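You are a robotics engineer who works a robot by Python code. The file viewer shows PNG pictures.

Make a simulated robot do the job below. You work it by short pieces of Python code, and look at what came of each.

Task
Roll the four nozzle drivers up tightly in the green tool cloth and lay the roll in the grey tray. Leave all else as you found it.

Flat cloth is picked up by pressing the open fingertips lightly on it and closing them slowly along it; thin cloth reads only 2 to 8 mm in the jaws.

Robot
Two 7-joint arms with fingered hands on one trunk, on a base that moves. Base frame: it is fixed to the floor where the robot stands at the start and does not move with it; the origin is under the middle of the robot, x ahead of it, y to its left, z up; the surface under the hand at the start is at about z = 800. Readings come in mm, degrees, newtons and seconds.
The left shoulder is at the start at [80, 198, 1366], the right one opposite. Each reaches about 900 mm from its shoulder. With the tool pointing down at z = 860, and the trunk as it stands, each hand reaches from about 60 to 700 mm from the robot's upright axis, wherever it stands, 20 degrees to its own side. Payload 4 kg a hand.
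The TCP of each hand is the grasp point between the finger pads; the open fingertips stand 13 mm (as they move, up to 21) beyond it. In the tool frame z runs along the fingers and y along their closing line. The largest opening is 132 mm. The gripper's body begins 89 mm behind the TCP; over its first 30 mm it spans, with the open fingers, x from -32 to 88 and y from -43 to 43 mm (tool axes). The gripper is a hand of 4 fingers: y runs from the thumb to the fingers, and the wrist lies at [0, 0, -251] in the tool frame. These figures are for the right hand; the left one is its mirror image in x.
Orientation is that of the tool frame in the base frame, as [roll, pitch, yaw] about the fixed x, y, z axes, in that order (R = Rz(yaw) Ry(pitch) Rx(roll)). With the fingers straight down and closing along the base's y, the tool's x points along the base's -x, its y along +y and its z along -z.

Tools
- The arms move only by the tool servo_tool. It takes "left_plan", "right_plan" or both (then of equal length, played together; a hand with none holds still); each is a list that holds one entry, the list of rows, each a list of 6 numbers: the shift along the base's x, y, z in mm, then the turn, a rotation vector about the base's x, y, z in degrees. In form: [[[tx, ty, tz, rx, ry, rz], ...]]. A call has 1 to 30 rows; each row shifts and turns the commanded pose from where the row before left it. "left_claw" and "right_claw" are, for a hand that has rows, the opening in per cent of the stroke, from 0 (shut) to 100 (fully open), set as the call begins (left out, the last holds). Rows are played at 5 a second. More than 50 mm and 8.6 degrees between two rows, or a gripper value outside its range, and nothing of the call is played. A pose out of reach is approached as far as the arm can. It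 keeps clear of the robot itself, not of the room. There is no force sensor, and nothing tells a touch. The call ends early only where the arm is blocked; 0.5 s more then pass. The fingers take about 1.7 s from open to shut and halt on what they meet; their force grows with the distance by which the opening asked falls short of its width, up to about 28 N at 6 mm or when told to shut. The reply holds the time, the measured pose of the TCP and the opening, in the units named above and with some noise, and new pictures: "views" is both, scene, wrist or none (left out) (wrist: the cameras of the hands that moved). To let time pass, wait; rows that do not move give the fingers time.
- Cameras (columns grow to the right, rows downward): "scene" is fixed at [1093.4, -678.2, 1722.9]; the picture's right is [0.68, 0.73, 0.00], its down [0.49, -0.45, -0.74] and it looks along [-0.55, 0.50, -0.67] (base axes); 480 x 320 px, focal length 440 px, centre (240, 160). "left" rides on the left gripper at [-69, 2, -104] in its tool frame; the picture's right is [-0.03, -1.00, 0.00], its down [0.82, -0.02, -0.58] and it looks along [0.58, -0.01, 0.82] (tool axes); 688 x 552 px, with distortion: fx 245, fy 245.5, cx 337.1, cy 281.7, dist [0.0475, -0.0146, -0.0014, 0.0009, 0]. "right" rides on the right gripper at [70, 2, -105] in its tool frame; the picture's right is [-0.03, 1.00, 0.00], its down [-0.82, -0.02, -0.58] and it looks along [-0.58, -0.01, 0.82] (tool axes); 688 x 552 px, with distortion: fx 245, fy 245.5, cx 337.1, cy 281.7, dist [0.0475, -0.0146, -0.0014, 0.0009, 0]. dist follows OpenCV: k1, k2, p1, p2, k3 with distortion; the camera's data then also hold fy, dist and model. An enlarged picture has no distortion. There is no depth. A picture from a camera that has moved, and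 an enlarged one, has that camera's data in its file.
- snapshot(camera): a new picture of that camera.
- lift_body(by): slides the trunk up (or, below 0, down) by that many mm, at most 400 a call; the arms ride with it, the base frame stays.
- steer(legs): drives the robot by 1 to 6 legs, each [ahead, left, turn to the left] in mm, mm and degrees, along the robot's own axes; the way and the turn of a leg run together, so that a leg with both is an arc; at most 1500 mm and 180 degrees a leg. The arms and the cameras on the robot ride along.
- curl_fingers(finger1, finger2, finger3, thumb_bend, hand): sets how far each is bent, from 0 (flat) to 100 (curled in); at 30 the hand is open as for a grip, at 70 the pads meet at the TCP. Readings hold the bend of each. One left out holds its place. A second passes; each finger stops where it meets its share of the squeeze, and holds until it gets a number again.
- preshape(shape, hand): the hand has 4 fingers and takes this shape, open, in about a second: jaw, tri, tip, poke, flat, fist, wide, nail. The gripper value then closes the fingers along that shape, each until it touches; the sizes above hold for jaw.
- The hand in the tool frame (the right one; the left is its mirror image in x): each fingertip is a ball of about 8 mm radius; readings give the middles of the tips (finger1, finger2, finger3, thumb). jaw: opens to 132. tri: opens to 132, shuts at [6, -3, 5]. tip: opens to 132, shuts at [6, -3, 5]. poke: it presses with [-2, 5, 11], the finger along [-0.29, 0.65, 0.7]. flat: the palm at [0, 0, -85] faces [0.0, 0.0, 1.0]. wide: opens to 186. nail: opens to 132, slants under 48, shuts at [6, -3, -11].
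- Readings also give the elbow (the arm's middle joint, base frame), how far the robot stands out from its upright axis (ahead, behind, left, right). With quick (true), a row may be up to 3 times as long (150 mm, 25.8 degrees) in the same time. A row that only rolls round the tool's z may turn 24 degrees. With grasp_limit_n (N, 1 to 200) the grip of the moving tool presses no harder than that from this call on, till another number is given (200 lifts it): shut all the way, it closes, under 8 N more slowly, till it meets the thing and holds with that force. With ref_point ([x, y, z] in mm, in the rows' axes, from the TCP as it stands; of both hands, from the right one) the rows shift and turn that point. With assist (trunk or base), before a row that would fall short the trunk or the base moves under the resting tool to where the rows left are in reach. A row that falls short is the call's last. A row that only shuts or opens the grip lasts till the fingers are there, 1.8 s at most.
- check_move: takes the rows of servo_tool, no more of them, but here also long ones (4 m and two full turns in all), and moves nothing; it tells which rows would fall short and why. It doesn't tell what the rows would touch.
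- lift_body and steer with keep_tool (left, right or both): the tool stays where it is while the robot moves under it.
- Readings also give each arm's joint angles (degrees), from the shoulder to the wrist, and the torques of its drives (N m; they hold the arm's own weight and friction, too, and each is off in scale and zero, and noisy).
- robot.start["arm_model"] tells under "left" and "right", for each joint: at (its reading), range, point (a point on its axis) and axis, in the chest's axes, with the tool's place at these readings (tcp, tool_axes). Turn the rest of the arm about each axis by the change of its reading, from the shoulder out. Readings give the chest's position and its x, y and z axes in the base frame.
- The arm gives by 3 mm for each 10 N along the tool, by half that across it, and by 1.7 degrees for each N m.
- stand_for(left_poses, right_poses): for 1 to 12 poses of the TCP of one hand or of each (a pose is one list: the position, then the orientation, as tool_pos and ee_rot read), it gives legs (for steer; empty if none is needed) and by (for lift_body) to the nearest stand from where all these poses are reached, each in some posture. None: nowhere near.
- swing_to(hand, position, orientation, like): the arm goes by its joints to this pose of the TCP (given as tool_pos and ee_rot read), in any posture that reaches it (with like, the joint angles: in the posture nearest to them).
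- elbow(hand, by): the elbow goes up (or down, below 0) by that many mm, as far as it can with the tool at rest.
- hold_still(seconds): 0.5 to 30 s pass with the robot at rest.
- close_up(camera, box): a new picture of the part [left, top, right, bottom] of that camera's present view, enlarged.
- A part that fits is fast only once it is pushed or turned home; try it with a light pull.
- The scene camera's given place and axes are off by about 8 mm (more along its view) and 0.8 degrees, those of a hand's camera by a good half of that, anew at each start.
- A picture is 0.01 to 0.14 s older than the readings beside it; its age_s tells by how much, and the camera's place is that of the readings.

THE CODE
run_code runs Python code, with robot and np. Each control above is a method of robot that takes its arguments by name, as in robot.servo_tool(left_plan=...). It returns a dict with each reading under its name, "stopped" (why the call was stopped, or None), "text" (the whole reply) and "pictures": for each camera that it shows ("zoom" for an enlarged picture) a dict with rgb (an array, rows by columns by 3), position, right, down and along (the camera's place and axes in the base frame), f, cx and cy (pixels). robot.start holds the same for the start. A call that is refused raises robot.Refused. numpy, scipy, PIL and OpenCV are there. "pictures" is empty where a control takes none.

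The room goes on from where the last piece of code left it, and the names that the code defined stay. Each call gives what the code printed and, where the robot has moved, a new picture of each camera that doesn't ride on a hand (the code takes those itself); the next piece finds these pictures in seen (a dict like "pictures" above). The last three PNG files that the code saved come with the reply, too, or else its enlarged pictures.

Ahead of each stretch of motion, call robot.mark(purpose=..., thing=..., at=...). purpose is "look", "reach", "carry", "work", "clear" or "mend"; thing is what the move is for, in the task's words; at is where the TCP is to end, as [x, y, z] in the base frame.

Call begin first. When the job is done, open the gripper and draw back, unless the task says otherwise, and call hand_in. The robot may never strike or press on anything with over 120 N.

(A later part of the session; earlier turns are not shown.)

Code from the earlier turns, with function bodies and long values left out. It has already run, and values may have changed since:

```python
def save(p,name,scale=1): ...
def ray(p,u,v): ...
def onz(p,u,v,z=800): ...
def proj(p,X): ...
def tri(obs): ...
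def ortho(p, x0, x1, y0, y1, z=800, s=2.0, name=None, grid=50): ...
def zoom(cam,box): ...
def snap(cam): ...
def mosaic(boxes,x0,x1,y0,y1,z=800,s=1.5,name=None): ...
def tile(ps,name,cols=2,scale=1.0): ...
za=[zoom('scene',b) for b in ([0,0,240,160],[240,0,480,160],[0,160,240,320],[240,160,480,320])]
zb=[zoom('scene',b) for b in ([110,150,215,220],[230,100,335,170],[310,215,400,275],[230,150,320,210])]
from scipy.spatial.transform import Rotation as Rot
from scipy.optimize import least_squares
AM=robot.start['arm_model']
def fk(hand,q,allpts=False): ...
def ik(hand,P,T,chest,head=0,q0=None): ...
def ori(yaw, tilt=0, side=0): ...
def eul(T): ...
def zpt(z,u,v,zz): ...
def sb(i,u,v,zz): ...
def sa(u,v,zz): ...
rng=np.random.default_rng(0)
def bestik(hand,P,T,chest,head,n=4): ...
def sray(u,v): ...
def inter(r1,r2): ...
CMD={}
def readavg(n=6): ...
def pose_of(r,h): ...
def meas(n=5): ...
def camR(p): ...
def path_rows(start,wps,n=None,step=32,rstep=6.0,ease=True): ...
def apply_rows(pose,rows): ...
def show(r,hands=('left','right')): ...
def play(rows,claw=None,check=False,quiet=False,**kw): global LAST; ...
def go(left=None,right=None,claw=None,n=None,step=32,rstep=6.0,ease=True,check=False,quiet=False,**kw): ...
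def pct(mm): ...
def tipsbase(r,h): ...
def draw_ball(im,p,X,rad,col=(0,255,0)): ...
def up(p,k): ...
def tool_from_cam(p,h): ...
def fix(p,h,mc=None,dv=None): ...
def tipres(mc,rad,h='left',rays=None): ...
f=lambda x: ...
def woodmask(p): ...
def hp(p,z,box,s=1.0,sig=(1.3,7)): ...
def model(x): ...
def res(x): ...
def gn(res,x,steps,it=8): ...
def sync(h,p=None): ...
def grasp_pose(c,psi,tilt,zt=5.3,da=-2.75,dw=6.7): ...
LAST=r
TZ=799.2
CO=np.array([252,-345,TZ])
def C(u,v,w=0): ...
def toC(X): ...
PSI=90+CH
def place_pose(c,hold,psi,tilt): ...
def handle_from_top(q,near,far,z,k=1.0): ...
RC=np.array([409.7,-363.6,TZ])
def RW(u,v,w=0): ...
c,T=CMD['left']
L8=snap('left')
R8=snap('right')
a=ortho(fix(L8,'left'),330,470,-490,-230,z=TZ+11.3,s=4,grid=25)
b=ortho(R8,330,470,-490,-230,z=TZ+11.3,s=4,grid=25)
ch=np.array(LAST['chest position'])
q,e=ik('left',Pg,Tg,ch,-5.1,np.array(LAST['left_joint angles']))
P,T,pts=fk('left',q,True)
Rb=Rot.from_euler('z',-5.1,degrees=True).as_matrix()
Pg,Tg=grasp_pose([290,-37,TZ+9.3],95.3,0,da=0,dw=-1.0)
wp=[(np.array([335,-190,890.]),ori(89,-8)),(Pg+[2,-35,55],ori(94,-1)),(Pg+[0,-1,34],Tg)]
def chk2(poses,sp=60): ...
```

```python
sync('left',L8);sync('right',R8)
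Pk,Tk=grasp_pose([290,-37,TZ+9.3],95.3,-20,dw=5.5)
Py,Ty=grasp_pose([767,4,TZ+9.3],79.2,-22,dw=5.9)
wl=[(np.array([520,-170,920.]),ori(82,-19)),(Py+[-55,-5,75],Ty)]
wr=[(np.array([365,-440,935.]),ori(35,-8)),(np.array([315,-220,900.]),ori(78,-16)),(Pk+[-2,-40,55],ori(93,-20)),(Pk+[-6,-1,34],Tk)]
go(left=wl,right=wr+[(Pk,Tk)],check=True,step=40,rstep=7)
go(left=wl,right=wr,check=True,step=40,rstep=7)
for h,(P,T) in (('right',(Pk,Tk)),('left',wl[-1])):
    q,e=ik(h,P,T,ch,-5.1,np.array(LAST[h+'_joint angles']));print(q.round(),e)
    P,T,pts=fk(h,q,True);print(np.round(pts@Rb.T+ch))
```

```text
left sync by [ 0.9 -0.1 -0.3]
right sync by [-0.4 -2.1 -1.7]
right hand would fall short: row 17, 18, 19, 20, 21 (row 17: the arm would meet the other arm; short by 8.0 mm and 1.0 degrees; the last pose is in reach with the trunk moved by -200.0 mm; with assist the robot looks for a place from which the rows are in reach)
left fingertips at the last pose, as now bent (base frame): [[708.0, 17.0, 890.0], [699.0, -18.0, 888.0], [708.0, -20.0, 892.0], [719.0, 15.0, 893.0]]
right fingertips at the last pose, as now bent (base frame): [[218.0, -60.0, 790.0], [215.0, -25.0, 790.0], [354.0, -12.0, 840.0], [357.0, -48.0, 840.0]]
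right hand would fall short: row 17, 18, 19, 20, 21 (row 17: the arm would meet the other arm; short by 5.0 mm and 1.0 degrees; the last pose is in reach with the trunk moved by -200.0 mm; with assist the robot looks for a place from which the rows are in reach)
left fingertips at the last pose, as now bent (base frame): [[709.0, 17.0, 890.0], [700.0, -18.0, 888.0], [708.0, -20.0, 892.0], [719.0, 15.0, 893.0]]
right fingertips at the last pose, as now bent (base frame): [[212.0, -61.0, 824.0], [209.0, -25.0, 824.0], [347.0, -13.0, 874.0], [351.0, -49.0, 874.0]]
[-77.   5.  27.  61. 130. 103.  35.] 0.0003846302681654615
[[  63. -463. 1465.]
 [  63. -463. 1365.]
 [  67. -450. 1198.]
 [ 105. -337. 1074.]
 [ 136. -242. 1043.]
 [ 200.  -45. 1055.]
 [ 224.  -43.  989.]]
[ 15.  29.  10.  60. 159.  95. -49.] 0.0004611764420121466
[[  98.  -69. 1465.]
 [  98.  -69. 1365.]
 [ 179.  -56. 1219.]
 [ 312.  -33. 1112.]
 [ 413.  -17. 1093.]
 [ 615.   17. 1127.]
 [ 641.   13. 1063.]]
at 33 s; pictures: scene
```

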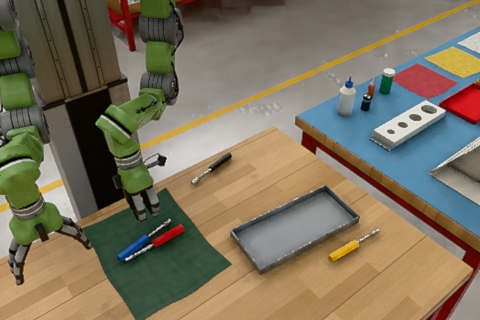

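```python
Pg,Tg=grasp_pose([290,-37,TZ+9.3],95.3,21,da=2.75,dw=5.7)
wp=[(np.array([340,-190,892.]),ori(89,5)),(Pg+[10,-35,55],ori(94,19)),(Pg+[6,0,34],Tg)]
go(left=wp+[(Pg,Tg)],check=True,step=40)
Pq,Tq=place_pose(RW(-58,31,14),np.array([0,0,11.]),86,-30)
go(left=wp+[(Pg,Tg),(Pg+[0,-10,50],Tg),(Pq+[0,80,60],ori(88,-20)),(Pq+[0,0,25],Tq),(Pq,Tq)],check=True,n=30)
```

```text
left hand would fall short: row 10, 11 (row 10: the arm would meet the robot's body; short by 31.0 mm and 2.0 degrees; another posture of the arm reaches the last pose; with assist the robot looks for a place from which the rows are in reach)
left fingertips at the last pose, as now bent (base frame): [[288.0, -20.0, 818.0], [288.0, -56.0, 818.0], [298.0, -55.0, 815.0], [298.0, -19.0, 813.0]]
left hand would fall short: row 13 (row 13: the arm would meet the robot's body; short by 27.0 mm and 2.0 degrees; another posture of the arm reaches the last pose; with assist the robot looks for a place from which the rows are in reach)
left fingertips at the last pose, as now bent (base frame): [[351.0, -308.0, 818.0], [346.0, -343.0, 816.0], [354.0, -344.0, 821.0], [361.0, -308.0, 823.0]]
at 33 s; pictures: scene
```

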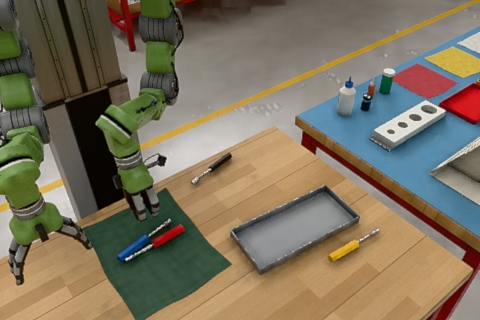

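```python
def family(h,P,T,chest,q0,vals=range(-60,61,10),idx=1):
    m=AM[h];lo=np.array(m['range'])[:,0];hi=np.array(m['range'])[:,1]
    Pc=Rb.T@(np.array(P)-chest);Tc=Rb.T@T
    for v in vals:
        def f(q):
            p,t=fk(h,q);return np.r_[p-Pc,Rot.from_matrix(t@Tc.T).as_rotvec()*200,(q[idx]-v)*2]
        best=None
        for k in range(4):
            qq=np.array(q0,float)+(rng.normal(0,20,7) if k else 0);qq[idx]=v
            s_=least_squares(f,np.clip(qq,lo+.1,hi-.1),bounds=(lo,hi),max_nfev=60)
            if best is None or s_.cost<best.cost:best=s_
            if s_.cost<0.1:break
        if best.cost<1:
            _,_,pts=fk(h,best.x,True);pts=pts@Rb.T+chest
            print(v,best.x.round(),[list(map(int,p.round())) for p in pts[2:6]])
q0=np.array(LAST['left_joint angles'])
for tl in (21,0,-20):
    Pg,Tg=grasp_pose([290,-37,TZ+9.3],95.3,tl,da=2.75*np.sign(tl),dw=5.7)
    print('tilt',tl);family('left',Pg,Tg,ch,q0,range(-50,41,6))
```

```text
tilt 21
-50 [ 13. -50.  83.  48. 133. 128. -49.] [[-29, -88, 1256], [91, -70, 1135], [181, -58, 1085], [384, -28, 1054]]
-44 [ 13. -44.  69.  62. 126. 138. -55.] [[-18, -86, 1244], [85, -71, 1106], [179, -58, 1065], [384, -28, 1054]]
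-38 [ 13. -38.  56.  73. 120. 147. -62.] [[-4, -84, 1232], [82, -72, 1084], [179, -58, 1050], [384, -28, 1054]]
-32 [ 13. -32.  44.  82. 113. 155. -69.] [[10, -82, 1222], [81, -72, 1066], [180, -58, 1038], [384, -28, 1054]]
-26 [ 13. -26.  33.  90. 104. 164. -78.] [[25, -80, 1214], [80, -72, 1051], [181, -58, 1028], [384, -28, 1054]]
tilt 0
-50 [ 15. -50.  43. 101. 142. 115. -43.] [[-29, -91, 1256], [-13, -88, 1085], [86, -72, 1056], [290, -37, 1071]]
-44 [ 15. -44.  33. 107. 140. 119. -45.] [[-17, -89, 1244], [-13, -88, 1072], [87, -71, 1047], [290, -37, 1071]]
-38 [ 15. -38.  23. 114. 138. 122. -47.] [[-4, -87, 1232], [-13, -88, 1061], [88, -71, 1040], [290, -37, 1071]]
-32 [ 15. -32.  12. 120. 136. 125. -48.] [[10, -84, 1222], [-12, -88, 1052], [89, -71, 1034], [290, -37, 1071]]
-26 [ 15. -26.   1. 126. 135. 127. -49.] [[25, -82, 1214], [-12, -88, 1046], [90, -71, 1030], [290, -37, 1071]]
-20 [ 15. -20. -10. 132. 135. 127. -50.] [[41, -79, 1207], [-12, -88, 1044], [90, -71, 1028], [290, -37, 1071]]
-14 [ 15. -14. -23. 138. 135. 127. -49.] [[58, -76, 1202], [-12, -88, 1045], [90, -71, 1029], [290, -37, 1071]]
tilt -20
-50 [ 18. -50.  14. 125. 160.  81. -32.] [[-27, -99, 1256], [-96, -115, 1100], [-2, -93, 1061], [200, -45, 1055]]
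-44 [ 18. -44.   3. 131. 159.  83. -32.] [[-16, -96, 1244], [-97, -116, 1093], [-2, -93, 1057], [200, -45, 1055]]
-38 [ 18. -38.  -9. 137. 159.  83. -33.] [[-3, -93, 1232], [-97, -116, 1090], [-2, -93, 1055], [200, -45, 1055]]
-32 [ 18. -32. -21. 143. 159.  83. -32.] [[11, -90, 1222], [-97, -116, 1091], [-2, -93, 1055], [200, -45, 1055]]
at 33 s; pictures: none, as the robot has not moved
```

```python
def tryblack(tl,sh):
    Pg,Tg=grasp_pose([290,-37,TZ+9.3],95.3,tl,da=2.75*np.sign(tl),dw=5.7 if tl else -1);Pg=Pg+sh
    wp=[(np.array([340,-190,892.])+sh,ori(89,tl*0.6-6)),(Pg+[0,-35,55],ori(94,tl)),(Pg+[0,0,34],Tg),(Pg,Tg)]
    rows=path_rows(CMD['left'],wp,None,30)
    r=robot.check_move(left_plan=[[[float(v) for v in r] for r in rows]]);print(tl,sh,r['text'].split('\n')[0][:130])
for tl in (21,0,-20):
    for sh in ([0,0,-55],[40,0,0],[80,0,0],[0,-80,0],[40,-80,0],[0,-150,0],[120,0,0]):
        tryblack(tl,np.array(sh))
```

```text
21 [  0   0 -55] every row is in reach
21 [40  0  0] every row is in reach
21 [80  0  0] every row is in reach
21 [  0 -80   0] every row is in reach
21 [ 40 -80   0] every row is in reach
21 [   0 -150    0] every row is in reach
21 [120   0   0] every row is in reach
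0 [  0   0 -55] left hand would fall short: row 14, 15 (row 14: the arm would meet the robot's body; short by 12.0 mm and 0.0 degrees; another pos
0 [40  0  0] every row is in reach
0 [80  0  0] every row is in reach
0 [  0 -80   0] every row is in reach
0 [ 40 -80   0] every row is in reach
0 [   0 -150    0] every row is in reach
0 [120   0   0] every row is in reach
-20 [  0   0 -55] left hand would fall short: row 14, 15, 16 (row 14: the arm would meet the robot's body; short by 16.0 mm and 0.0 degrees; no clea
-20 [40  0  0] left hand would fall short: row 13, 14 (row 13: the arm would meet the robot's body; short by 12.0 mm and 0.0 degrees; the last po
-20 [80  0  0] left hand would fall short: row 13, 14 (row 13: the arm would meet the robot's body; short by 4.0 mm and 0.0 degrees; the last pos
-20 [  0 -80   0] every row is in reach
-20 [ 40 -80   0] every row is in reach
-20 [   0 -150    0] every row is in reach
-20 [120   0   0] every row is in reach
at 33 s; pictures: scene
```

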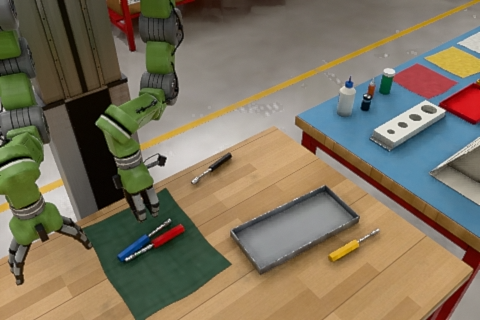

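```python
for tl in (18,21,25,30):
    for sh in ([0,0,0],[0,0,-30],[0,0,-45]):
        tryblack(tl,np.array(sh))
```

```text
18 [0 0 0] left hand would fall short: row 13, 14 (row 13: the arm would meet the robot's body; short by 23.0 mm and 1.0 degrees; another pos
18 [  0   0 -30] every row is in reach
18 [  0   0 -45] every row is in reach
21 [0 0 0] left hand would fall short: row 13, 14 (row 13: the arm would meet the robot's body; short by 24.0 mm and 1.0 degrees; another pos
21 [  0   0 -30] every row is in reach
21 [  0   0 -45] every row is in reach
25 [0 0 0] left hand would fall short: row 13, 14 (row 13: the arm would meet the robot's body; short by 24.0 mm and 1.0 degrees; another pos
25 [  0   0 -30] every row is in reach
25 [  0   0 -45] every row is in reach
30 [0 0 0] left hand would fall short: row 13, 14 (row 13: the arm would meet the robot's body; short by 23.0 mm and 1.0 degrees; another pos
30 [  0   0 -30] every row is in reach
30 [  0   0 -45] every row is in reach
at 33 s; pictures: scene
```

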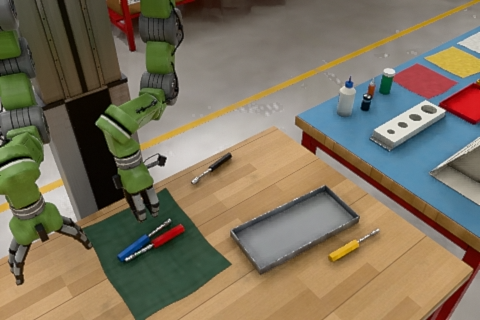

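```python
Pg,Tg=grasp_pose([290,-37,TZ+9.3],95.3,20,da=2.75,dw=5.7)
robot.mark(purpose='reach',thing='black nozzle driver',at=[float(v) for v in Pg])
r=robot.lift_body(by=45);LAST=r;print(r['chest position'])
sync('left');sync('right')
wp=[(np.array([340,-190,915.]),ori(89,6)),(Pg+[8,-35,58],ori(94,19)),(Pg+[6,0,34],Tg)]
go(left=wp+[(Pg,Tg)],check=True,step=40)
r=go(left=wp,step=40,claw={'left':pct(32)})
L9=snap('left');zk=zoom('left',[250,100,440,400])
a=ortho(fix(L9,'left'),240,340,-160,50,z=TZ+9.3,s=3,grid=25);tile([zk,a],'A.png',scale=1.2)
```

```text
[2.5, -261.3, 1406.9]
left sync by [ 0.3 -0.1 45.4]
right sync by [ 0.4 -0.  45.2]
every row is in reach
left fingertips at the last pose, as now bent (base frame): [[287.0, -20.0, 817.0], [287.0, -56.0, 817.0], [297.0, -55.0, 814.0], [297.0, -19.0, 812.0]]
left pos [299.5 -38.  852.6] err [-1.  -1.4 -0.6] rot err [-0.1 -0.1  0.4] open 32.3 
  tips [[-17.7, 23.9, 4.8], [18.2, 23.7, 4.9], [17.4, -24.6, 5.3], [-17.8, -24.2, 5.8]] 
  q [13.3, -29.9, 39.9, 83.1, 118.7, 148.4, -63.3] elbow [80.6, -70.5, 1108.0]
t 38.1 stopped None chest [1.7, -259.8, 1413.7] base [-0.3, -261.6, -5.1]
at 38 s; pictures: scene, A.png
```

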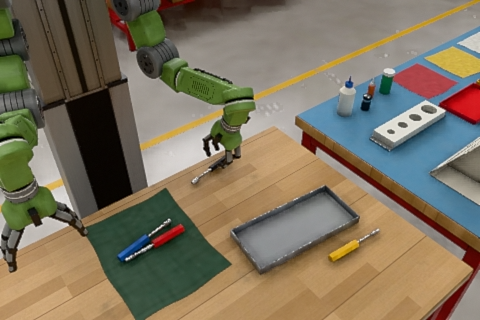

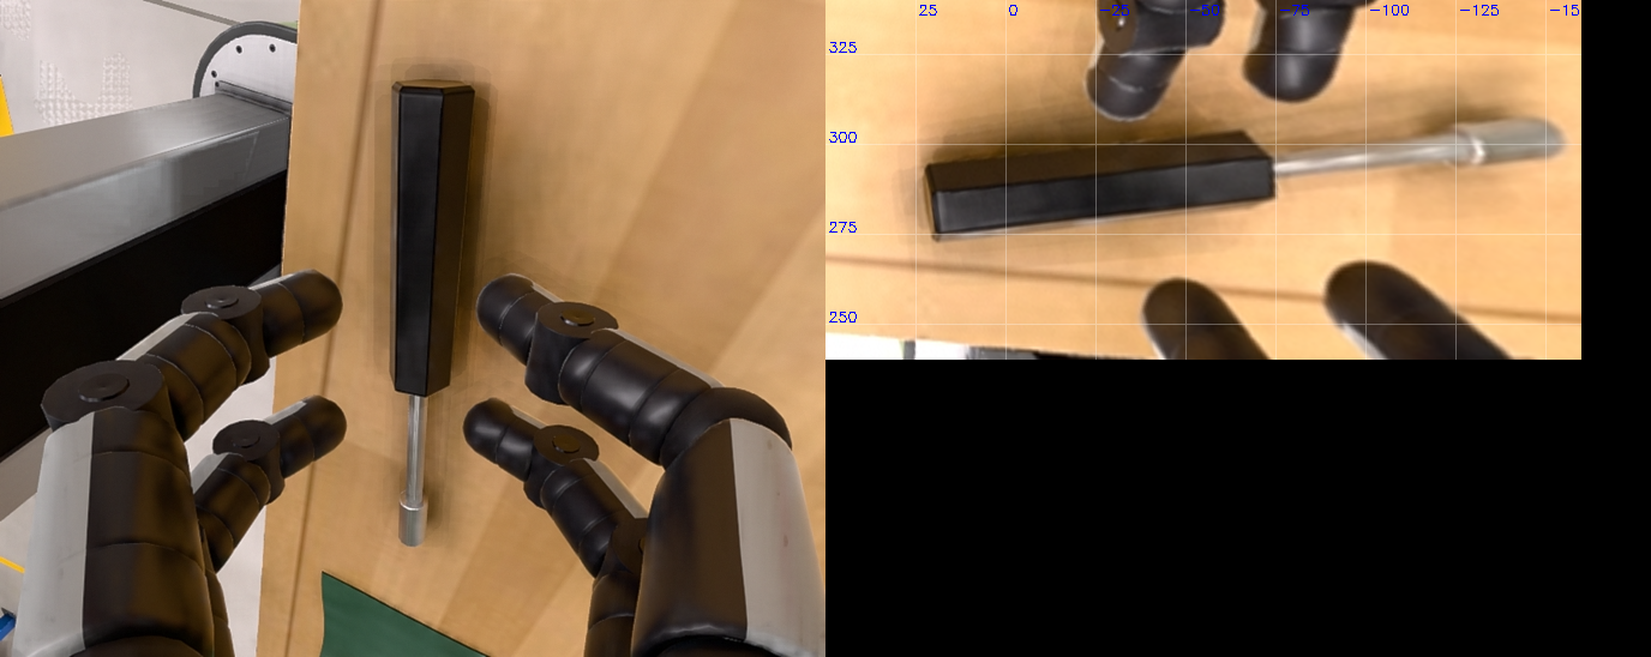

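```python
a,b=handle_from_top(fix(zk,'left'),[(395,391),(427,395)],[(400,93),(442,93)],TZ+18.6,1.2)
d=(b-a)/np.linalg.norm(b-a);g=(a+b)/2-d*15;g[2]=TZ+9.3
sync('left',L9)
Pg,Tg=grasp_pose(g,np.degrees(np.arctan2(d[1],d[0])),20,da=2.0,dw=5.0);print(Pg)
robot.mark(purpose='reach',thing='black nozzle driver',at=[float(v) for v in Pg])
r=go(left=[(Pg+[2.5,0,13],Tg),(Pg,Tg)],step=12)
zc1=zoom('left',[230,150,450,350]);print(tool_from_cam(zc1,'left')[0]-Pg)
m=zc1['rgb'][60:330,290:420].astype(int).sum(2)<200;print('dark share',m.mean())
save(zc1,'A.png')
```

```text
ends [293.5 -67.  817.8] [283.9  20.2 817.8] len 87.8 head 96.3
left sync by [-0.6 -1.3 -0.6]
[294.14303528 -37.89430031 818.48037089]
left pos [294.7 -37.1 821.3] err [0.6 0.8 2.8] rot err [-0.1 -0.2 -0.2] open 32.2 
  tips [[-17.7, 23.9, 4.8], [18.2, 23.7, 4.9], [17.4, -24.6, 5.3], [-17.8, -23.7, 4.6]] 
  q [13.8, -26.2, 32.2, 83.0, 125.4, 139.8, -56.4] elbow [75.0, -71.3, 1099.4]
t 39.4 stopped None chest [1.7, -260.0, 1413.8] base [-0.3, -261.6, -5.1]
[1.92521459 1.52008659 3.16481824]
dark share 0.894074074074074
at 39 s; pictures: scene, A.png
```

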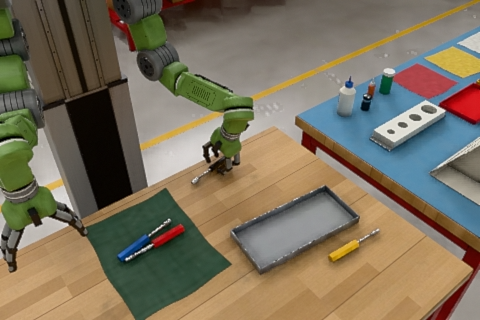

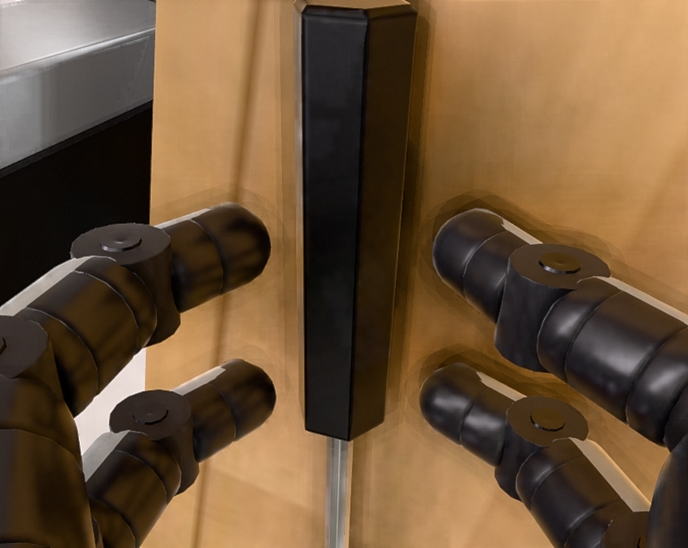

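```python
TZ=799.9;CO[2]=TZ;RC[2]=TZ;g[2]=TZ+9.3
r=play({'left':[[0]*6]},claw={'left':0},grasp_limit_n=12)
z1=zoom('left',[230,150,450,350]);Pz,Tz=tool_from_cam(z1,'left');holdK=Tz.T@(g-Pz);print(Pz,holdK)
save(z1,'A.png')
```

```text
left pos [292.8 -37.5 821.4] err [-1.3  0.4  2.9] rot err [-0.1 -0.1 -0.1] open 17.1 
  tips [[-17.8, 17.1, 5.0], [17.6, 17.2, 5.7], [17.7, -17.1, 5.3], [-17.4, -16.6, 4.4]] 
  q [13.8, -26.3, 32.0, 83.1, 125.6, 139.6, -56.3] elbow [75.6, -70.7, 1101.9]
t 40.1 stopped None chest [1.7, -259.9, 1413.7] base [-0.3, -261.6, -5.1]
[293.65138271 -36.36876856 819.94567448] [ 1.57719212 -0.38478232 11.29148302]
at 40 s; pictures: scene, A.png
```

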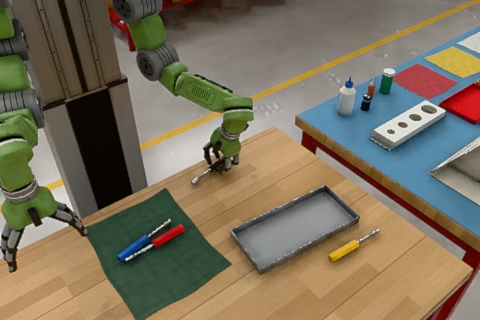

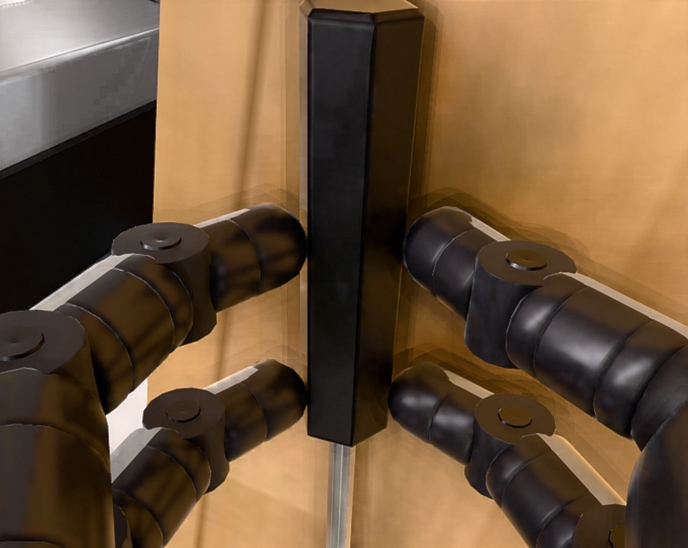

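```python
RC=np.array([416.3,-364,TZ]);RH=-4.5
ru=np.array([np.cos(np.radians(RH)),np.sin(np.radians(RH)),0]);rv=np.array([-ru[1],ru[0],0])
holdK=np.array([1.0,-0.3,11.3])
Pp,Tp=place_pose(RW(-62,33,13.8),holdK,90+RH,-25);print(Pp)
robot.mark(purpose='carry',thing='black nozzle driver',at=[float(v) for v in Pp])
c,T=CMD['left']
wp=[(c+[3,-3,22],T),(c+[18,-60,58],ori(94,10)),(Pp+[-8,80,52],ori(88,-17)),(Pp+[-2,5,18],Tp)]
go(left=wp,step=36,rstep=6.5,check=True)
r=go(left=wp,step=36,rstep=6.5,grasp_limit_n=7,claw={'left':0})
L10=snap('left');z2=zoom('left',[230,150,450,350]);z3=zoom('left',[200,60,480,400]);tile([z2,z3],'A.png')
```

```text
[ 352.12681556 -324.8443261   823.81449251]
every row is in reach
left fingertips at the last pose, as now bent (base frame): [[338.0, -300.0, 831.0], [335.0, -336.0, 831.0], [366.0, -339.0, 845.0], [369.0, -303.0, 845.0]]
left pos [ 348.2 -319.5  840.3] err [-1.9  0.3 -1.5] rot err [ 0.1  0.2 -0.1] open 0.3 
  tips [[-17.4, 4.6, 4.2], [18.0, 6.2, 5.2], [17.9, -4.2, 5.1], [-18.4, -5.3, 5.2]] 
  q [-54.0, -17.9, 14.6, 97.5, 130.6, 95.8, 26.6] elbow [83.0, -46.8, 1083.7]
t 43.2 stopped None chest [0.6, -259.8, 1414.1] base [-0.3, -261.7, -5.1]
at 43 s; pictures: scene, A.png
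```

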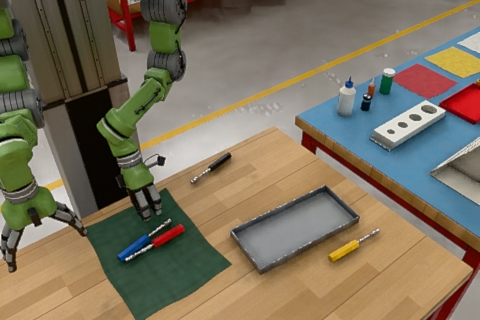

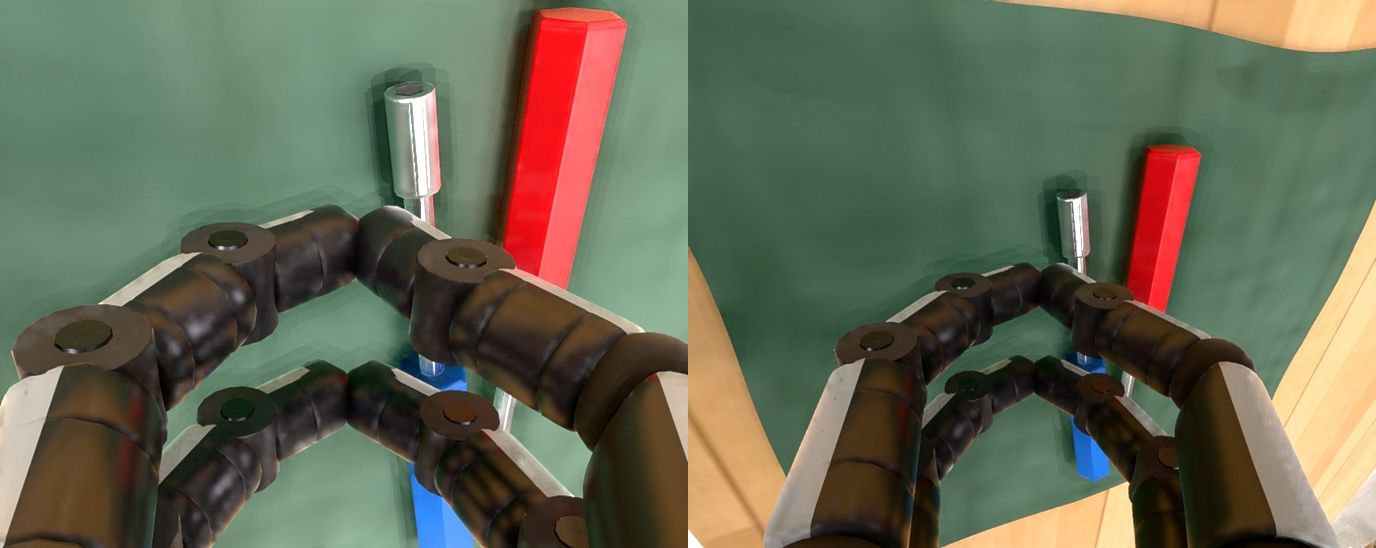

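```python
sync('left',L10)
a=ortho(zoom('scene',[170,135,260,195]),270,380,-180,30,z=TZ+9.3,s=3,grid=25);b=ortho(zb[0],270,380,-180,30,z=TZ+9.3,s=3,grid=25);c=ortho(za[0],270,380,-180,30,z=TZ+9.3,s=3,grid=25);tile([a,b,c],'A.png',cols=1)
def tryblack(tl,sh):
    Pg,Tg=grasp_pose([290,-37,TZ+9.3],96.3,tl,da=0,dw=-1.5+17*np.sin(np.radians(abs(tl))));Pg=Pg+sh
    wp=[(np.array([335,-250,880.]),ori(88,-16)),(Pg+[5,-50,55],ori(95,tl)),(Pg+[0,0,34],Tg),(Pg,Tg)]
    rows=path_rows(CMD['left'],wp,None,30)
    r=robot.check_move(left_plan=[[[float(v) for v in r] for r in rows]]);print(tl,sh,r['text'].split('\n')[0][:230])
for tl in (0,4,8,12):
    for sh in ([0,0,0],[0,0,-15],[0,-20,0],[15,0,0]):
        tryblack(tl,np.array(sh))
print(LAST['trunk travel left (down, up)'])
```

```text
left sync by [-1.4  0.9 -1. ]
0 [0 0 0] left hand would fall short: row 12, 13 (row 12: the arm would meet the robot's body; short by 16.0 mm and 0.0 degrees; another posture of the arm reaches the last pose; with assist the robot looks for a place from which the rows a
0 [  0   0 -15] left hand would fall short: row 12, 13 (row 12: the arm would meet the robot's body; short by 10.0 mm and 0.0 degrees; another posture of the arm reaches the last pose; with assist the robot looks for a place from which the rows a
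0 [  0 -20   0] every row is in reach
0 [15  0  0] every row is in reach
4 [0 0 0] every row is in reach
4 [  0   0 -15] every row is in reach
4 [  0 -20   0] every row is in reach
4 [15  0  0] every row is in reach
8 [0 0 0] every row is in reach
8 [  0   0 -15] every row is in reach
8 [  0 -20   0] every row is in reach
8 [15  0  0] every row is in reach
12 [0 0 0] every row is in reach
12 [  0   0 -15] every row is in reach
12 [  0 -20   0] every row is in reach
12 [15  0  0] every row is in reach
[-823.0, 17.0]
at 43 s; pictures: scene, A.png
```

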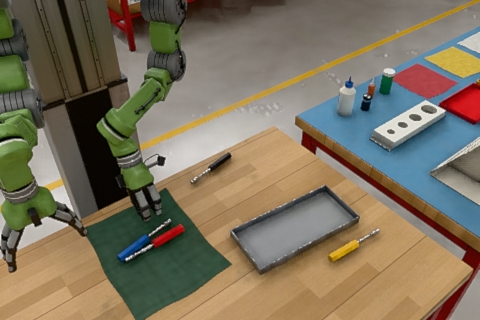

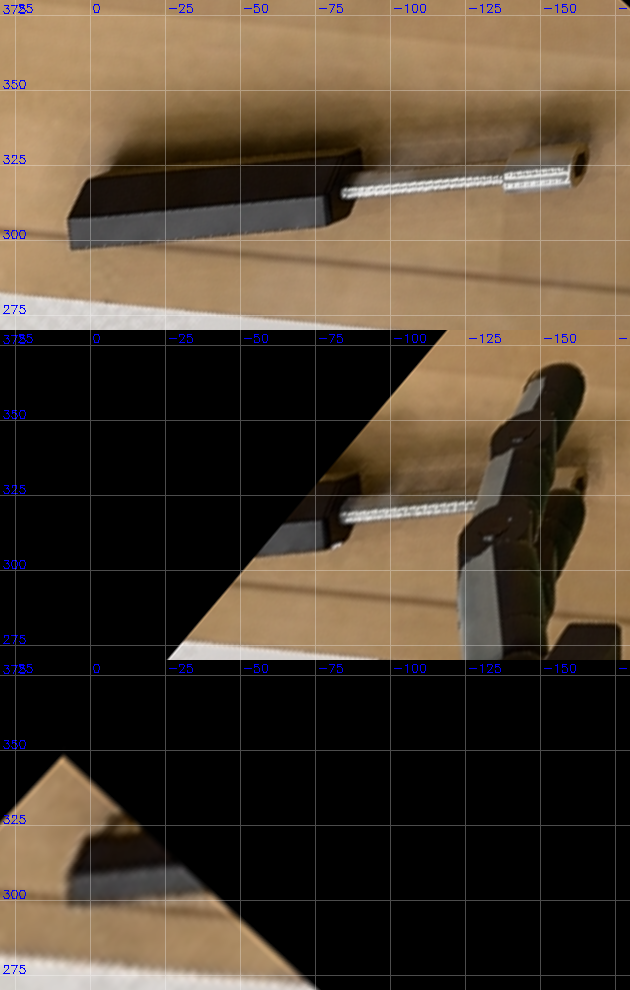

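```python
g=np.array([288.3,-38.3,TZ+9.3])
Pg,Tg=grasp_pose(g,96.3,4,da=0,dw=0.0)
robot.mark(purpose='mend',thing='black nozzle driver',at=[float(v) for v in Pg])
wp=[(np.array([335,-250,880.]),ori(88,-16)),(Pg+[5,-50,55],ori(95,4)),(Pg+[0,-2,28],Tg)]
r=go(left=wp,step=36,claw={'left':pct(38)})
zk=zoom('left',[250,100,440,400]);sync('left',zk)
ortho(fix(zk,'left'),250,330,-160,40,z=TZ+18.6,s=5,grid=10,name='A.png')
```

```text
left pos [290.2 -39.7 842.6] err [1.5 0.6 0.1] rot err [-0.4 -0.2  0. ] open 38.4 
  tips [[-18.0, 26.7, 5.3], [18.0, 27.7, 5.3], [18.1, -27.4, 5.3], [-17.9, -27.1, 4.8]] 
  q [14.3, -36.7, 25.8, 105.1, 138.4, 121.4, -44.5] elbow [0.9, -84.8, 1108.4]
t 46.0 stopped None chest [0.6, -259.3, 1414.1] base [-0.3, -261.7, -5.1]
left sync by [ 2.4  1.2 -0.7]
at 46 s; pictures: scene, A.png
```

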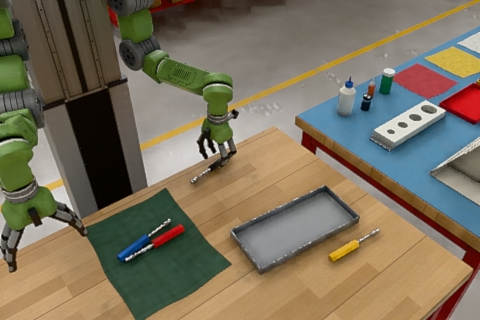

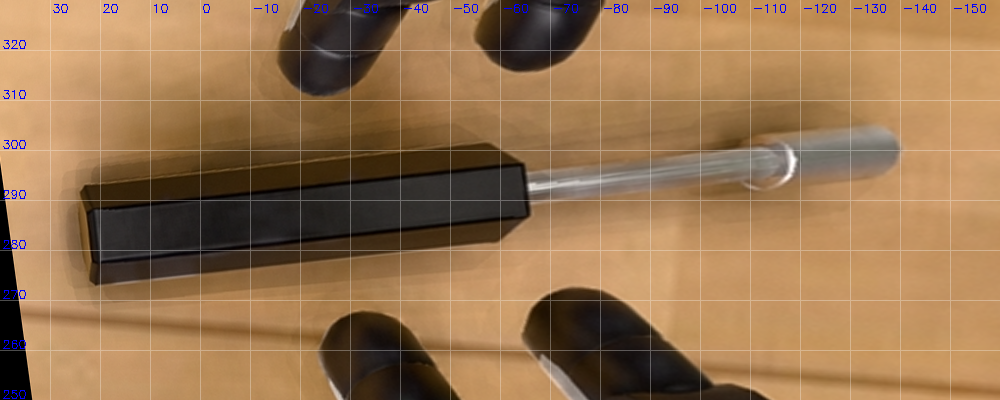

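```python
g=np.array([289.0,-37.0,TZ+9.3])
Pg,Tg=grasp_pose(g,96.0,4,da=0,dw=0.0)
robot.mark(purpose='reach',thing='black nozzle driver',at=[float(v) for v in Pg])
r=go(left=[(Pg+[0,0,10],Tg),(Pg,Tg)],step=12)
print(np.round(tipsbase(r,'left'),1))
r=play({'left':[[0]*6]},claw={'left':0},grasp_limit_n=18)
z1=zoom('left',[230,150,450,350]);Pz,Tz=tool_from_cam(z1,'left');holdK=Tz.T@(g-Pz);print(Pz,holdK)
robot.mark(purpose='carry',thing='black nozzle driver',at=[float(v) for v in Pg+[3,-5,25]])
r=go(left=[(Pg+[3,-5,25],Tg)],step=14)
z2=zoom('left',[230,150,450,350]);tile([z1,z2],'A.png')
```

```text
left pos [288.4 -38.5 817.8] err [-1.  -1.5  3.3] rot err [0.4 0.2 0.3] open 38.4 
  tips [[-18.0, 26.7, 5.3], [18.0, 27.7, 5.3], [18.1, -27.4, 5.3], [-17.9, -27.1, 4.8]] 
  q [14.0, -34.5, 22.7, 102.0, 140.9, 115.9, -41.2] elbow [2.8, -81.5, 1101.7]
t 47.1 stopped None chest [0.5, -259.3, 1414.1] base [-0.3, -261.6, -5.1]
[[259.6 -23.6 814.6]
 [262.5 -59.4 814.4]
 [317.2 -53.5 810.4]
 [312.9 -17.7 811.2]]
left pos [288.6 -37.3 818.5] err [-0.8 -0.3  4. ] rot err [0.3 0.  0.2] open 17.6 
  tips [[-18.1, 14.6, 4.2], [18.1, 14.4, 5.3], [18.0, -15.6, 5.4], [-17.9, -14.8, 4.0]] 
  q [14.0, -34.7, 22.8, 102.2, 140.9, 115.9, -41.1] elbow [3.4, -85.6, 1105.3]
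t 48.8 stopped None chest [0.4, -259.4, 1414.1] base [-0.3, -261.6, -5.1]
[288.27338349 -37.74120019 816.86094525] [-0.61608098 -1.36149825  7.58513007]
left pos [292.  -42.6 843.3] err [-0.4 -0.6  3.8] rot err [0.4 0.2 0.2] open 1.7 
  tips [[-17.8, 8.3, 5.5], [18.2, 8.5, 5.1], [17.0, -9.3, 5.1], [-18.1, -7.9, 5.0]] 
  q [12.5, -36.5, 26.0, 104.8, 137.5, 122.1, -43.2] elbow [5.5, -83.1, 1105.9]
t 50.1 stopped None chest [0.5, -259.3, 1414.1] base [-0.3, -261.7, -5.1]
at 50 s; pictures: scene, A.png
```

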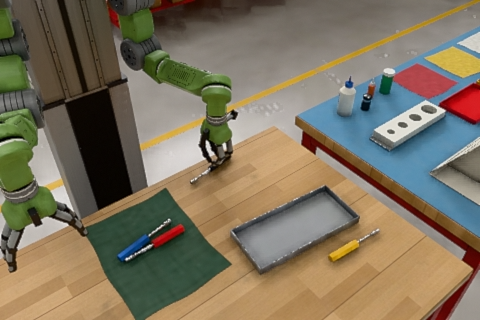

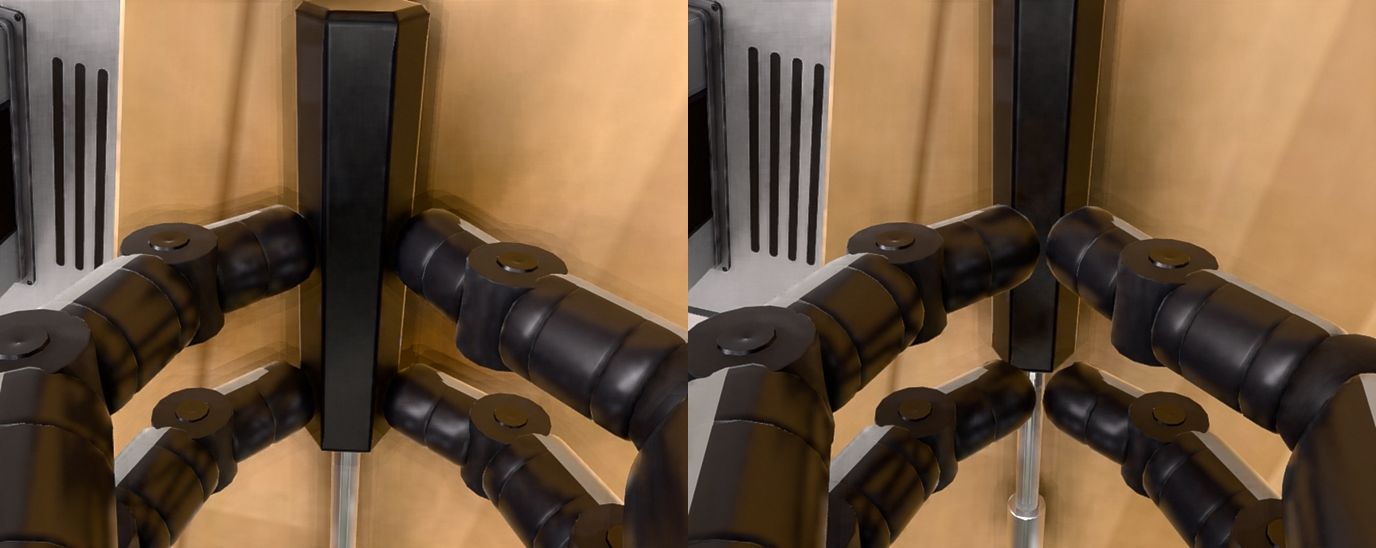

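```python
sync('left',z2)
zk=zoom('left',[250,100,440,400])
ortho(fix(zk,'left'),250,330,-160,40,z=TZ+18.6,s=5,grid=10,name='A.png')
c,T=CMD['left']
for sh in ([0,0,0],[20,0,0],[40,0,0],[0,-25,0],[0,-50,0]):
    Pg,Tg=grasp_pose(g,96,0,da=0,dw=-1.5)
    rows=path_rows(CMD['left'],[(c+sh,Tg),(Pg+sh,Tg)],None,10)
    r=robot.check_move(left_plan=[[[float(v) for v in r] for r in rows]]);print(sh,len(rows),r['text'].split('\n')[0][:130])
print(LAST['text'])
```

```text
left sync by [-0.7 -0.8  2.8]
[0, 0, 0] 6 every row is in reach
[20, 0, 0] 7 every row is in reach
[40, 0, 0] 10 every row is in reach
[0, -25, 0] 8 every row is in reach
[0, -50, 0] 11 every row is in reach
t: 50.1
left_tool_pos: [292.0, -42.6, 843.3]
left_ee_rot: [175.8, 0.4, -83.8]
left_opening: 1.7
left_shape: jaw
left_bend: [70.0, 70.0, 69.0, 70.0]
left_fingertips: [[-17.8, 8.3, 5.5], [18.2, 8.5, 5.1], [17.0, -9.3, 5.1], [-18.1, -7.9, 5.0]]
left_joint angles: [12.5, -36.5, 26.0, 104.8, 137.5, 122.1, -43.2]
left_joint torques: [-0.55, 0.72, 7.57, 5.81, -0.02, 0.11, -0.06]
left_elbow: [5.5, -83.1, 1105.9]
right_tool_pos: [400.2, -589.6, 996.9]
right_ee_rot: [-179.9, -0.1, 174.9]
right_opening: 131.8
right_shape: jaw
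right_bend: [30.0, 30.0, 30.0, 30.0]
right_fingertips: [[18.3, 73.8, 5.0], [-18.7, 74.0, 5.4], [-18.6, -74.3, 5.1], [17.7, -73.2, 5.6]]
right_joint angles: [15.2, -19.7, 56.3, 80.5, 109.1, 160.4, 3.9]
right_joint torques: [-0.31, 8.11, 11.13, 4.87, -0.03, 0.08, 0.23]
right_elbow: [129.7, -491.0, 1143.1]
left joints allow a turn about the tool's z of: [80.0, -210.0]
trunk travel left (down, up): [-823.0, 17.0]
robot x, y, heading: [-0.3, -261.7, -5.1]
stands out: [478.0, 275.0, 337.0, 375.0]
chest position: [0.5, -259.3, 1414.1]
chest axes: [[0.9959, -0.0909, -0.001], [0.0909, 0.9959, 0.0002], [0.0009, -0.0003, 1.0]]
at 50 s; pictures: scene, A.png
```

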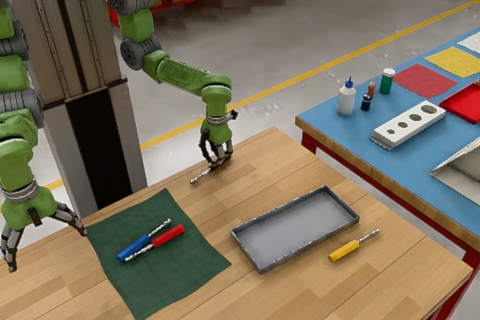

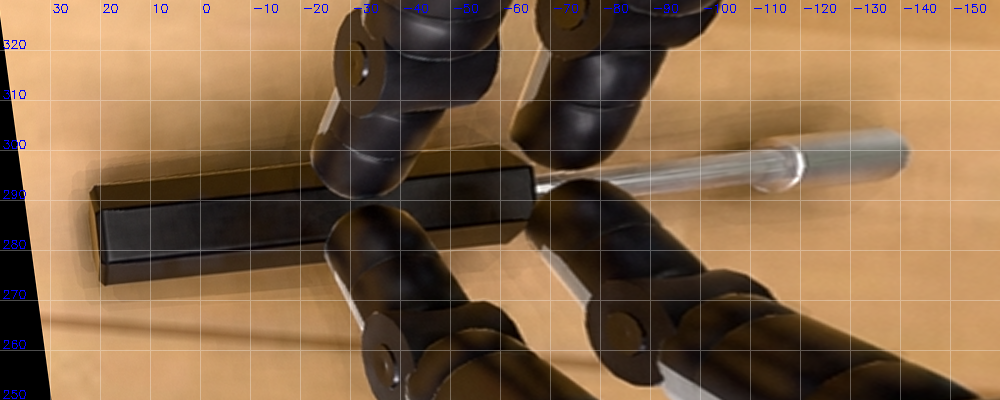

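```python
g=np.array([288.7,-38.0,TZ+9.3])
Pg,Tg=grasp_pose(g,96.0,0,da=0,dw=-3.3);print(Pg)
robot.mark(purpose='mend',thing='black nozzle driver',at=[float(v) for v in Pg])
c,T=CMD['left']
rows=path_rows(CMD['left'],[(Pg+[0,0,27],Tg)],3)
mid=apply_rows(CMD['left'],rows)
rows+=path_rows(mid,[(Pg,Tg)],4)
r=play({'left':rows},claw={'left':pct(36)})
print(np.round(tipsbase(r,'left'),1))
z1=zoom('left',[230,150,450,350]);print(tool_from_cam(z1,'left')[0]);save(z1,'A.png')
```

```text
[288.7 -38.  811.2]
left pos [289.1 -40.7 813.8] err [ 0.4 -2.7  2.6] rot err [ 0.1  0.5 -0.2] open 35.8 
  tips [[-18.5, 25.8, 4.4], [17.5, 25.8, 4.6], [17.9, -25.2, 4.7], [-17.8, -26.0, 4.6]] 
  q [13.9, -36.2, 20.7, 104.5, 144.9, 108.9, -37.8] elbow [-9.3, -87.5, 1108.0]
t 52.0 stopped None chest [0.3, -258.6, 1413.1] base [-0.4, -261.6, -5.1]
[[261.5 -24.9 809.7]
 [265.2 -60.7 809.4]
 [315.9 -55.9 808.8]
 [313.1 -20.4 809. ]]
[288.77956123 -38.70680019 814.45222318]
at 52 s; pictures: scene, A.png
```

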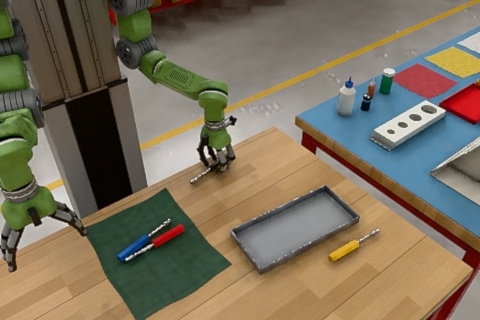

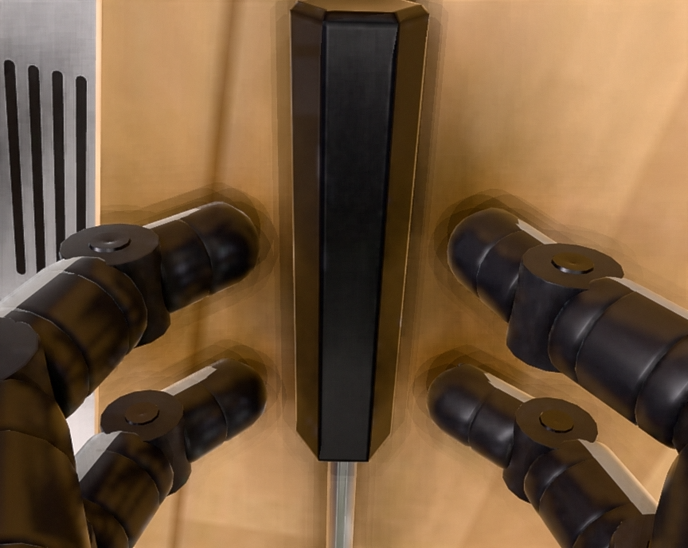

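```python
print(LAST['left_joint torques'])
robot.mark(purpose='reach',thing='black nozzle driver',at=[float(v) for v in Pg])
r=play({'left':[[0,0,-2,0,0,0],[0]*6,[0]*6,[0]*6,[0]*6]},claw={'left':0},grasp_limit_n=22)
print(r['left_joint torques'],np.round(tipsbase(r,'left'),1))
z1=zoom('left',[230,150,450,350]);Pz,Tz=tool_from_cam(z1,'left');holdK=Tz.T@(g-Pz);print(Pz,holdK)
save(z1,'A.png')
```

```text
[-1.48, -0.29, 4.9, 3.71, 0.46, 0.19, 0.08]
left pos [289.5 -40.8 813.3] err [ 0.8 -2.8  4.1] rot err [ 0.2  0.2 -0.2] open 17.9 
  tips [[-17.8, 18.1, 5.7], [17.8, 16.8, 5.1], [18.1, -15.1, 4.0], [-18.2, -14.8, 5.9]] 
  q [13.9, -36.2, 20.7, 104.5, 145.0, 108.6, -37.7] elbow [-9.3, -87.5, 1108.0]
t 53.4 stopped None chest [1.0, -261.1, 1413.6] base [-0.3, -261.7, -5.1]
[-0.57, -0.69, 4.4, 2.58, 0.0, -0.12, 0.06] [[269.7 -24.9 807.7]
 [274.6 -60.2 808.2]
 [306.3 -57.3 809.2]
 [302.4 -21.2 807.4]]
[289.16248917 -38.79373464 813.89291648] [-0.82305046  0.35639098  4.69712139]
at 53 s; pictures: scene, A.png
```

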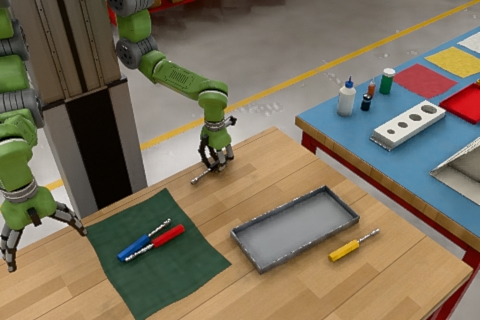

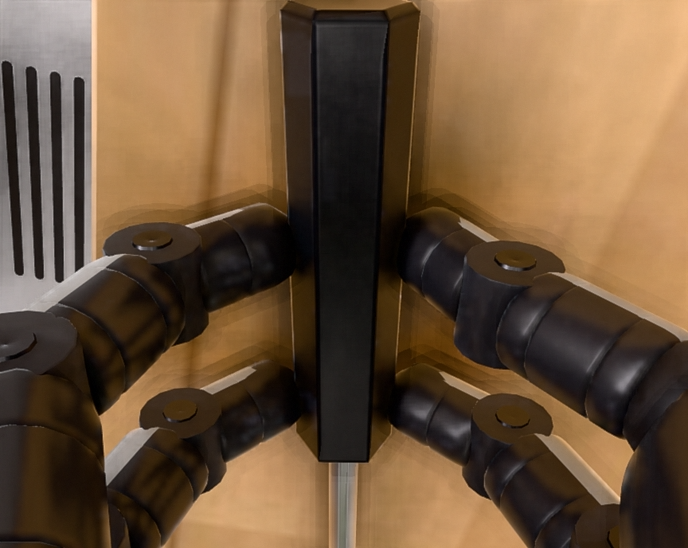

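```python
TZ=800.2;CO[2]=TZ;RC[2]=TZ
c,T=CMD['left']
robot.mark(purpose='carry',thing='black nozzle driver',at=[352,-325,824])
r=go(left=[(c+[0,-1,14],T),(c+[4,-16,38],T)],step=16)
z2=zoom('left',[230,150,450,350]);print(tool_from_cam(z2,'left')[0]-CMD['left'][0]);tile([z1,z2],'A.png')
```

```text
left pos [290.  -41.7 828.1] err [ -2.7  12.3 -19.1] rot err [ 0.2  0.4 -0.1] open 18.5 
  tips [[-17.9, 17.0, 3.9], [17.8, 16.1, 3.3], [18.1, -15.1, 4.0], [-17.5, -14.8, 3.7]] 
  q [13.2, -37.5, 22.5, 106.5, 143.2, 112.3, -38.8] elbow [-16.6, -82.9, 1108.7]
t 54.6 stopped None chest [1.0, -259.1, 1413.2] base [-0.3, -261.6, -5.1]
[ -1.86659259  12.53999094 -18.48203361]
at 55 s; pictures: scene, A.png
```

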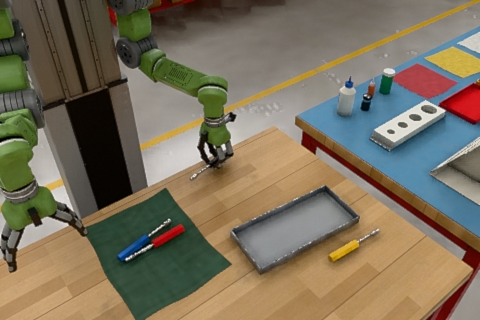

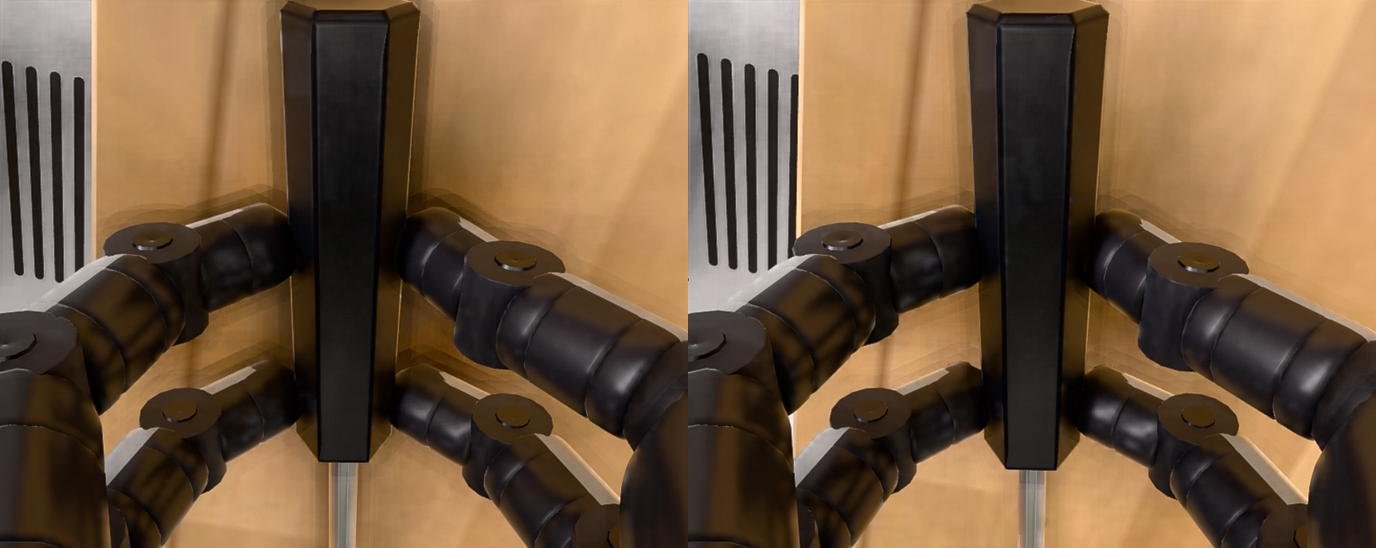

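```python
print(r['text'])
sync('left',z2)
holdK=np.array([-1.0,0.3,3.2])
Pp,Tp=place_pose(RW(-62,33,1.5+16.5),holdK,90+RH,-20);print(Pp)
c,T=CMD['left']
wp=[(c+[25,-15,12],T),(c+[45,-70,35],ori(94,-2)),(Pp+[-5,80,45],ori(88,-14)),(Pp+[-2,5,16],Tp)]
go(left=wp,step=30,rstep=6.5,check=True)
```

```text
t: 54.6
left_tool_pos: [290.0, -41.7, 828.1]
left_ee_rot: [179.6, 0.2, -84.1]
left_opening: 18.5
left_shape: jaw
left_bend: [65.0, 66.0, 67.0, 65.0]
left_fingertips: [[-17.9, 17.0, 3.9], [17.8, 16.1, 3.3], [18.1, -15.1, 4.0], [-17.5, -14.8, 3.7]]
left_joint angles: [13.2, -37.5, 22.5, 106.5, 143.2, 112.3, -38.8]
left_joint torques: [-0.9, 0.63, 6.84, 5.36, -0.02, 0.04, 0.02]
left_elbow: [-16.6, -82.9, 1108.7]
left hand out of reach, approached as far as the arm can: row 3 (row 3: the arm would meet the robot's body; short by 6.0 mm and 0.0 degrees)
right_tool_pos: [401.1, -589.6, 997.0]
right_ee_rot: [-179.9, -0.1, 174.9]
right_opening: 131.8
right_shape: jaw
right_bend: [30.0, 30.0, 30.0, 30.0]
right_fingertips: [[18.3, 73.8, 5.0], [-18.7, 74.0, 5.4], [-18.6, -74.3, 5.1], [17.7, -73.2, 5.6]]
right_joint angles: [15.2, -19.7, 56.4, 80.4, 109.1, 160.4, 3.9]
right_joint torques: [-0.35, 7.79, 11.98, 5.04, -0.03, 0.05, 0.25]
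right_elbow: [130.8, -490.2, 1140.7]
left joints allow a turn about the tool's z of: [80.0, -10.0]
trunk travel left (down, up): [-823.0, 17.0]
robot x, y, heading: [-0.3, -261.6, -5.1]
stands out: [478.0, 275.0, 336.0, 375.0]
chest position: [1.0, -259.1, 1413.2]
chest axes: [[0.9959, -0.0909, -0.001], [0.0909, 0.9959, 0.0001], [0.001, -0.0002, 1.0]]
left sync by [ -2.1  12.5 -18.7]
[ 356.19176454 -327.17042892  821.30962243]
every row is in reach
left fingertips at the last pose, as now bent (base frame): [[339.0, -304.0, 829.0], [337.0, -340.0, 829.0], [366.0, -342.0, 840.0], [368.0, -306.0, 839.0]]
at 55 s; pictures: scene
```

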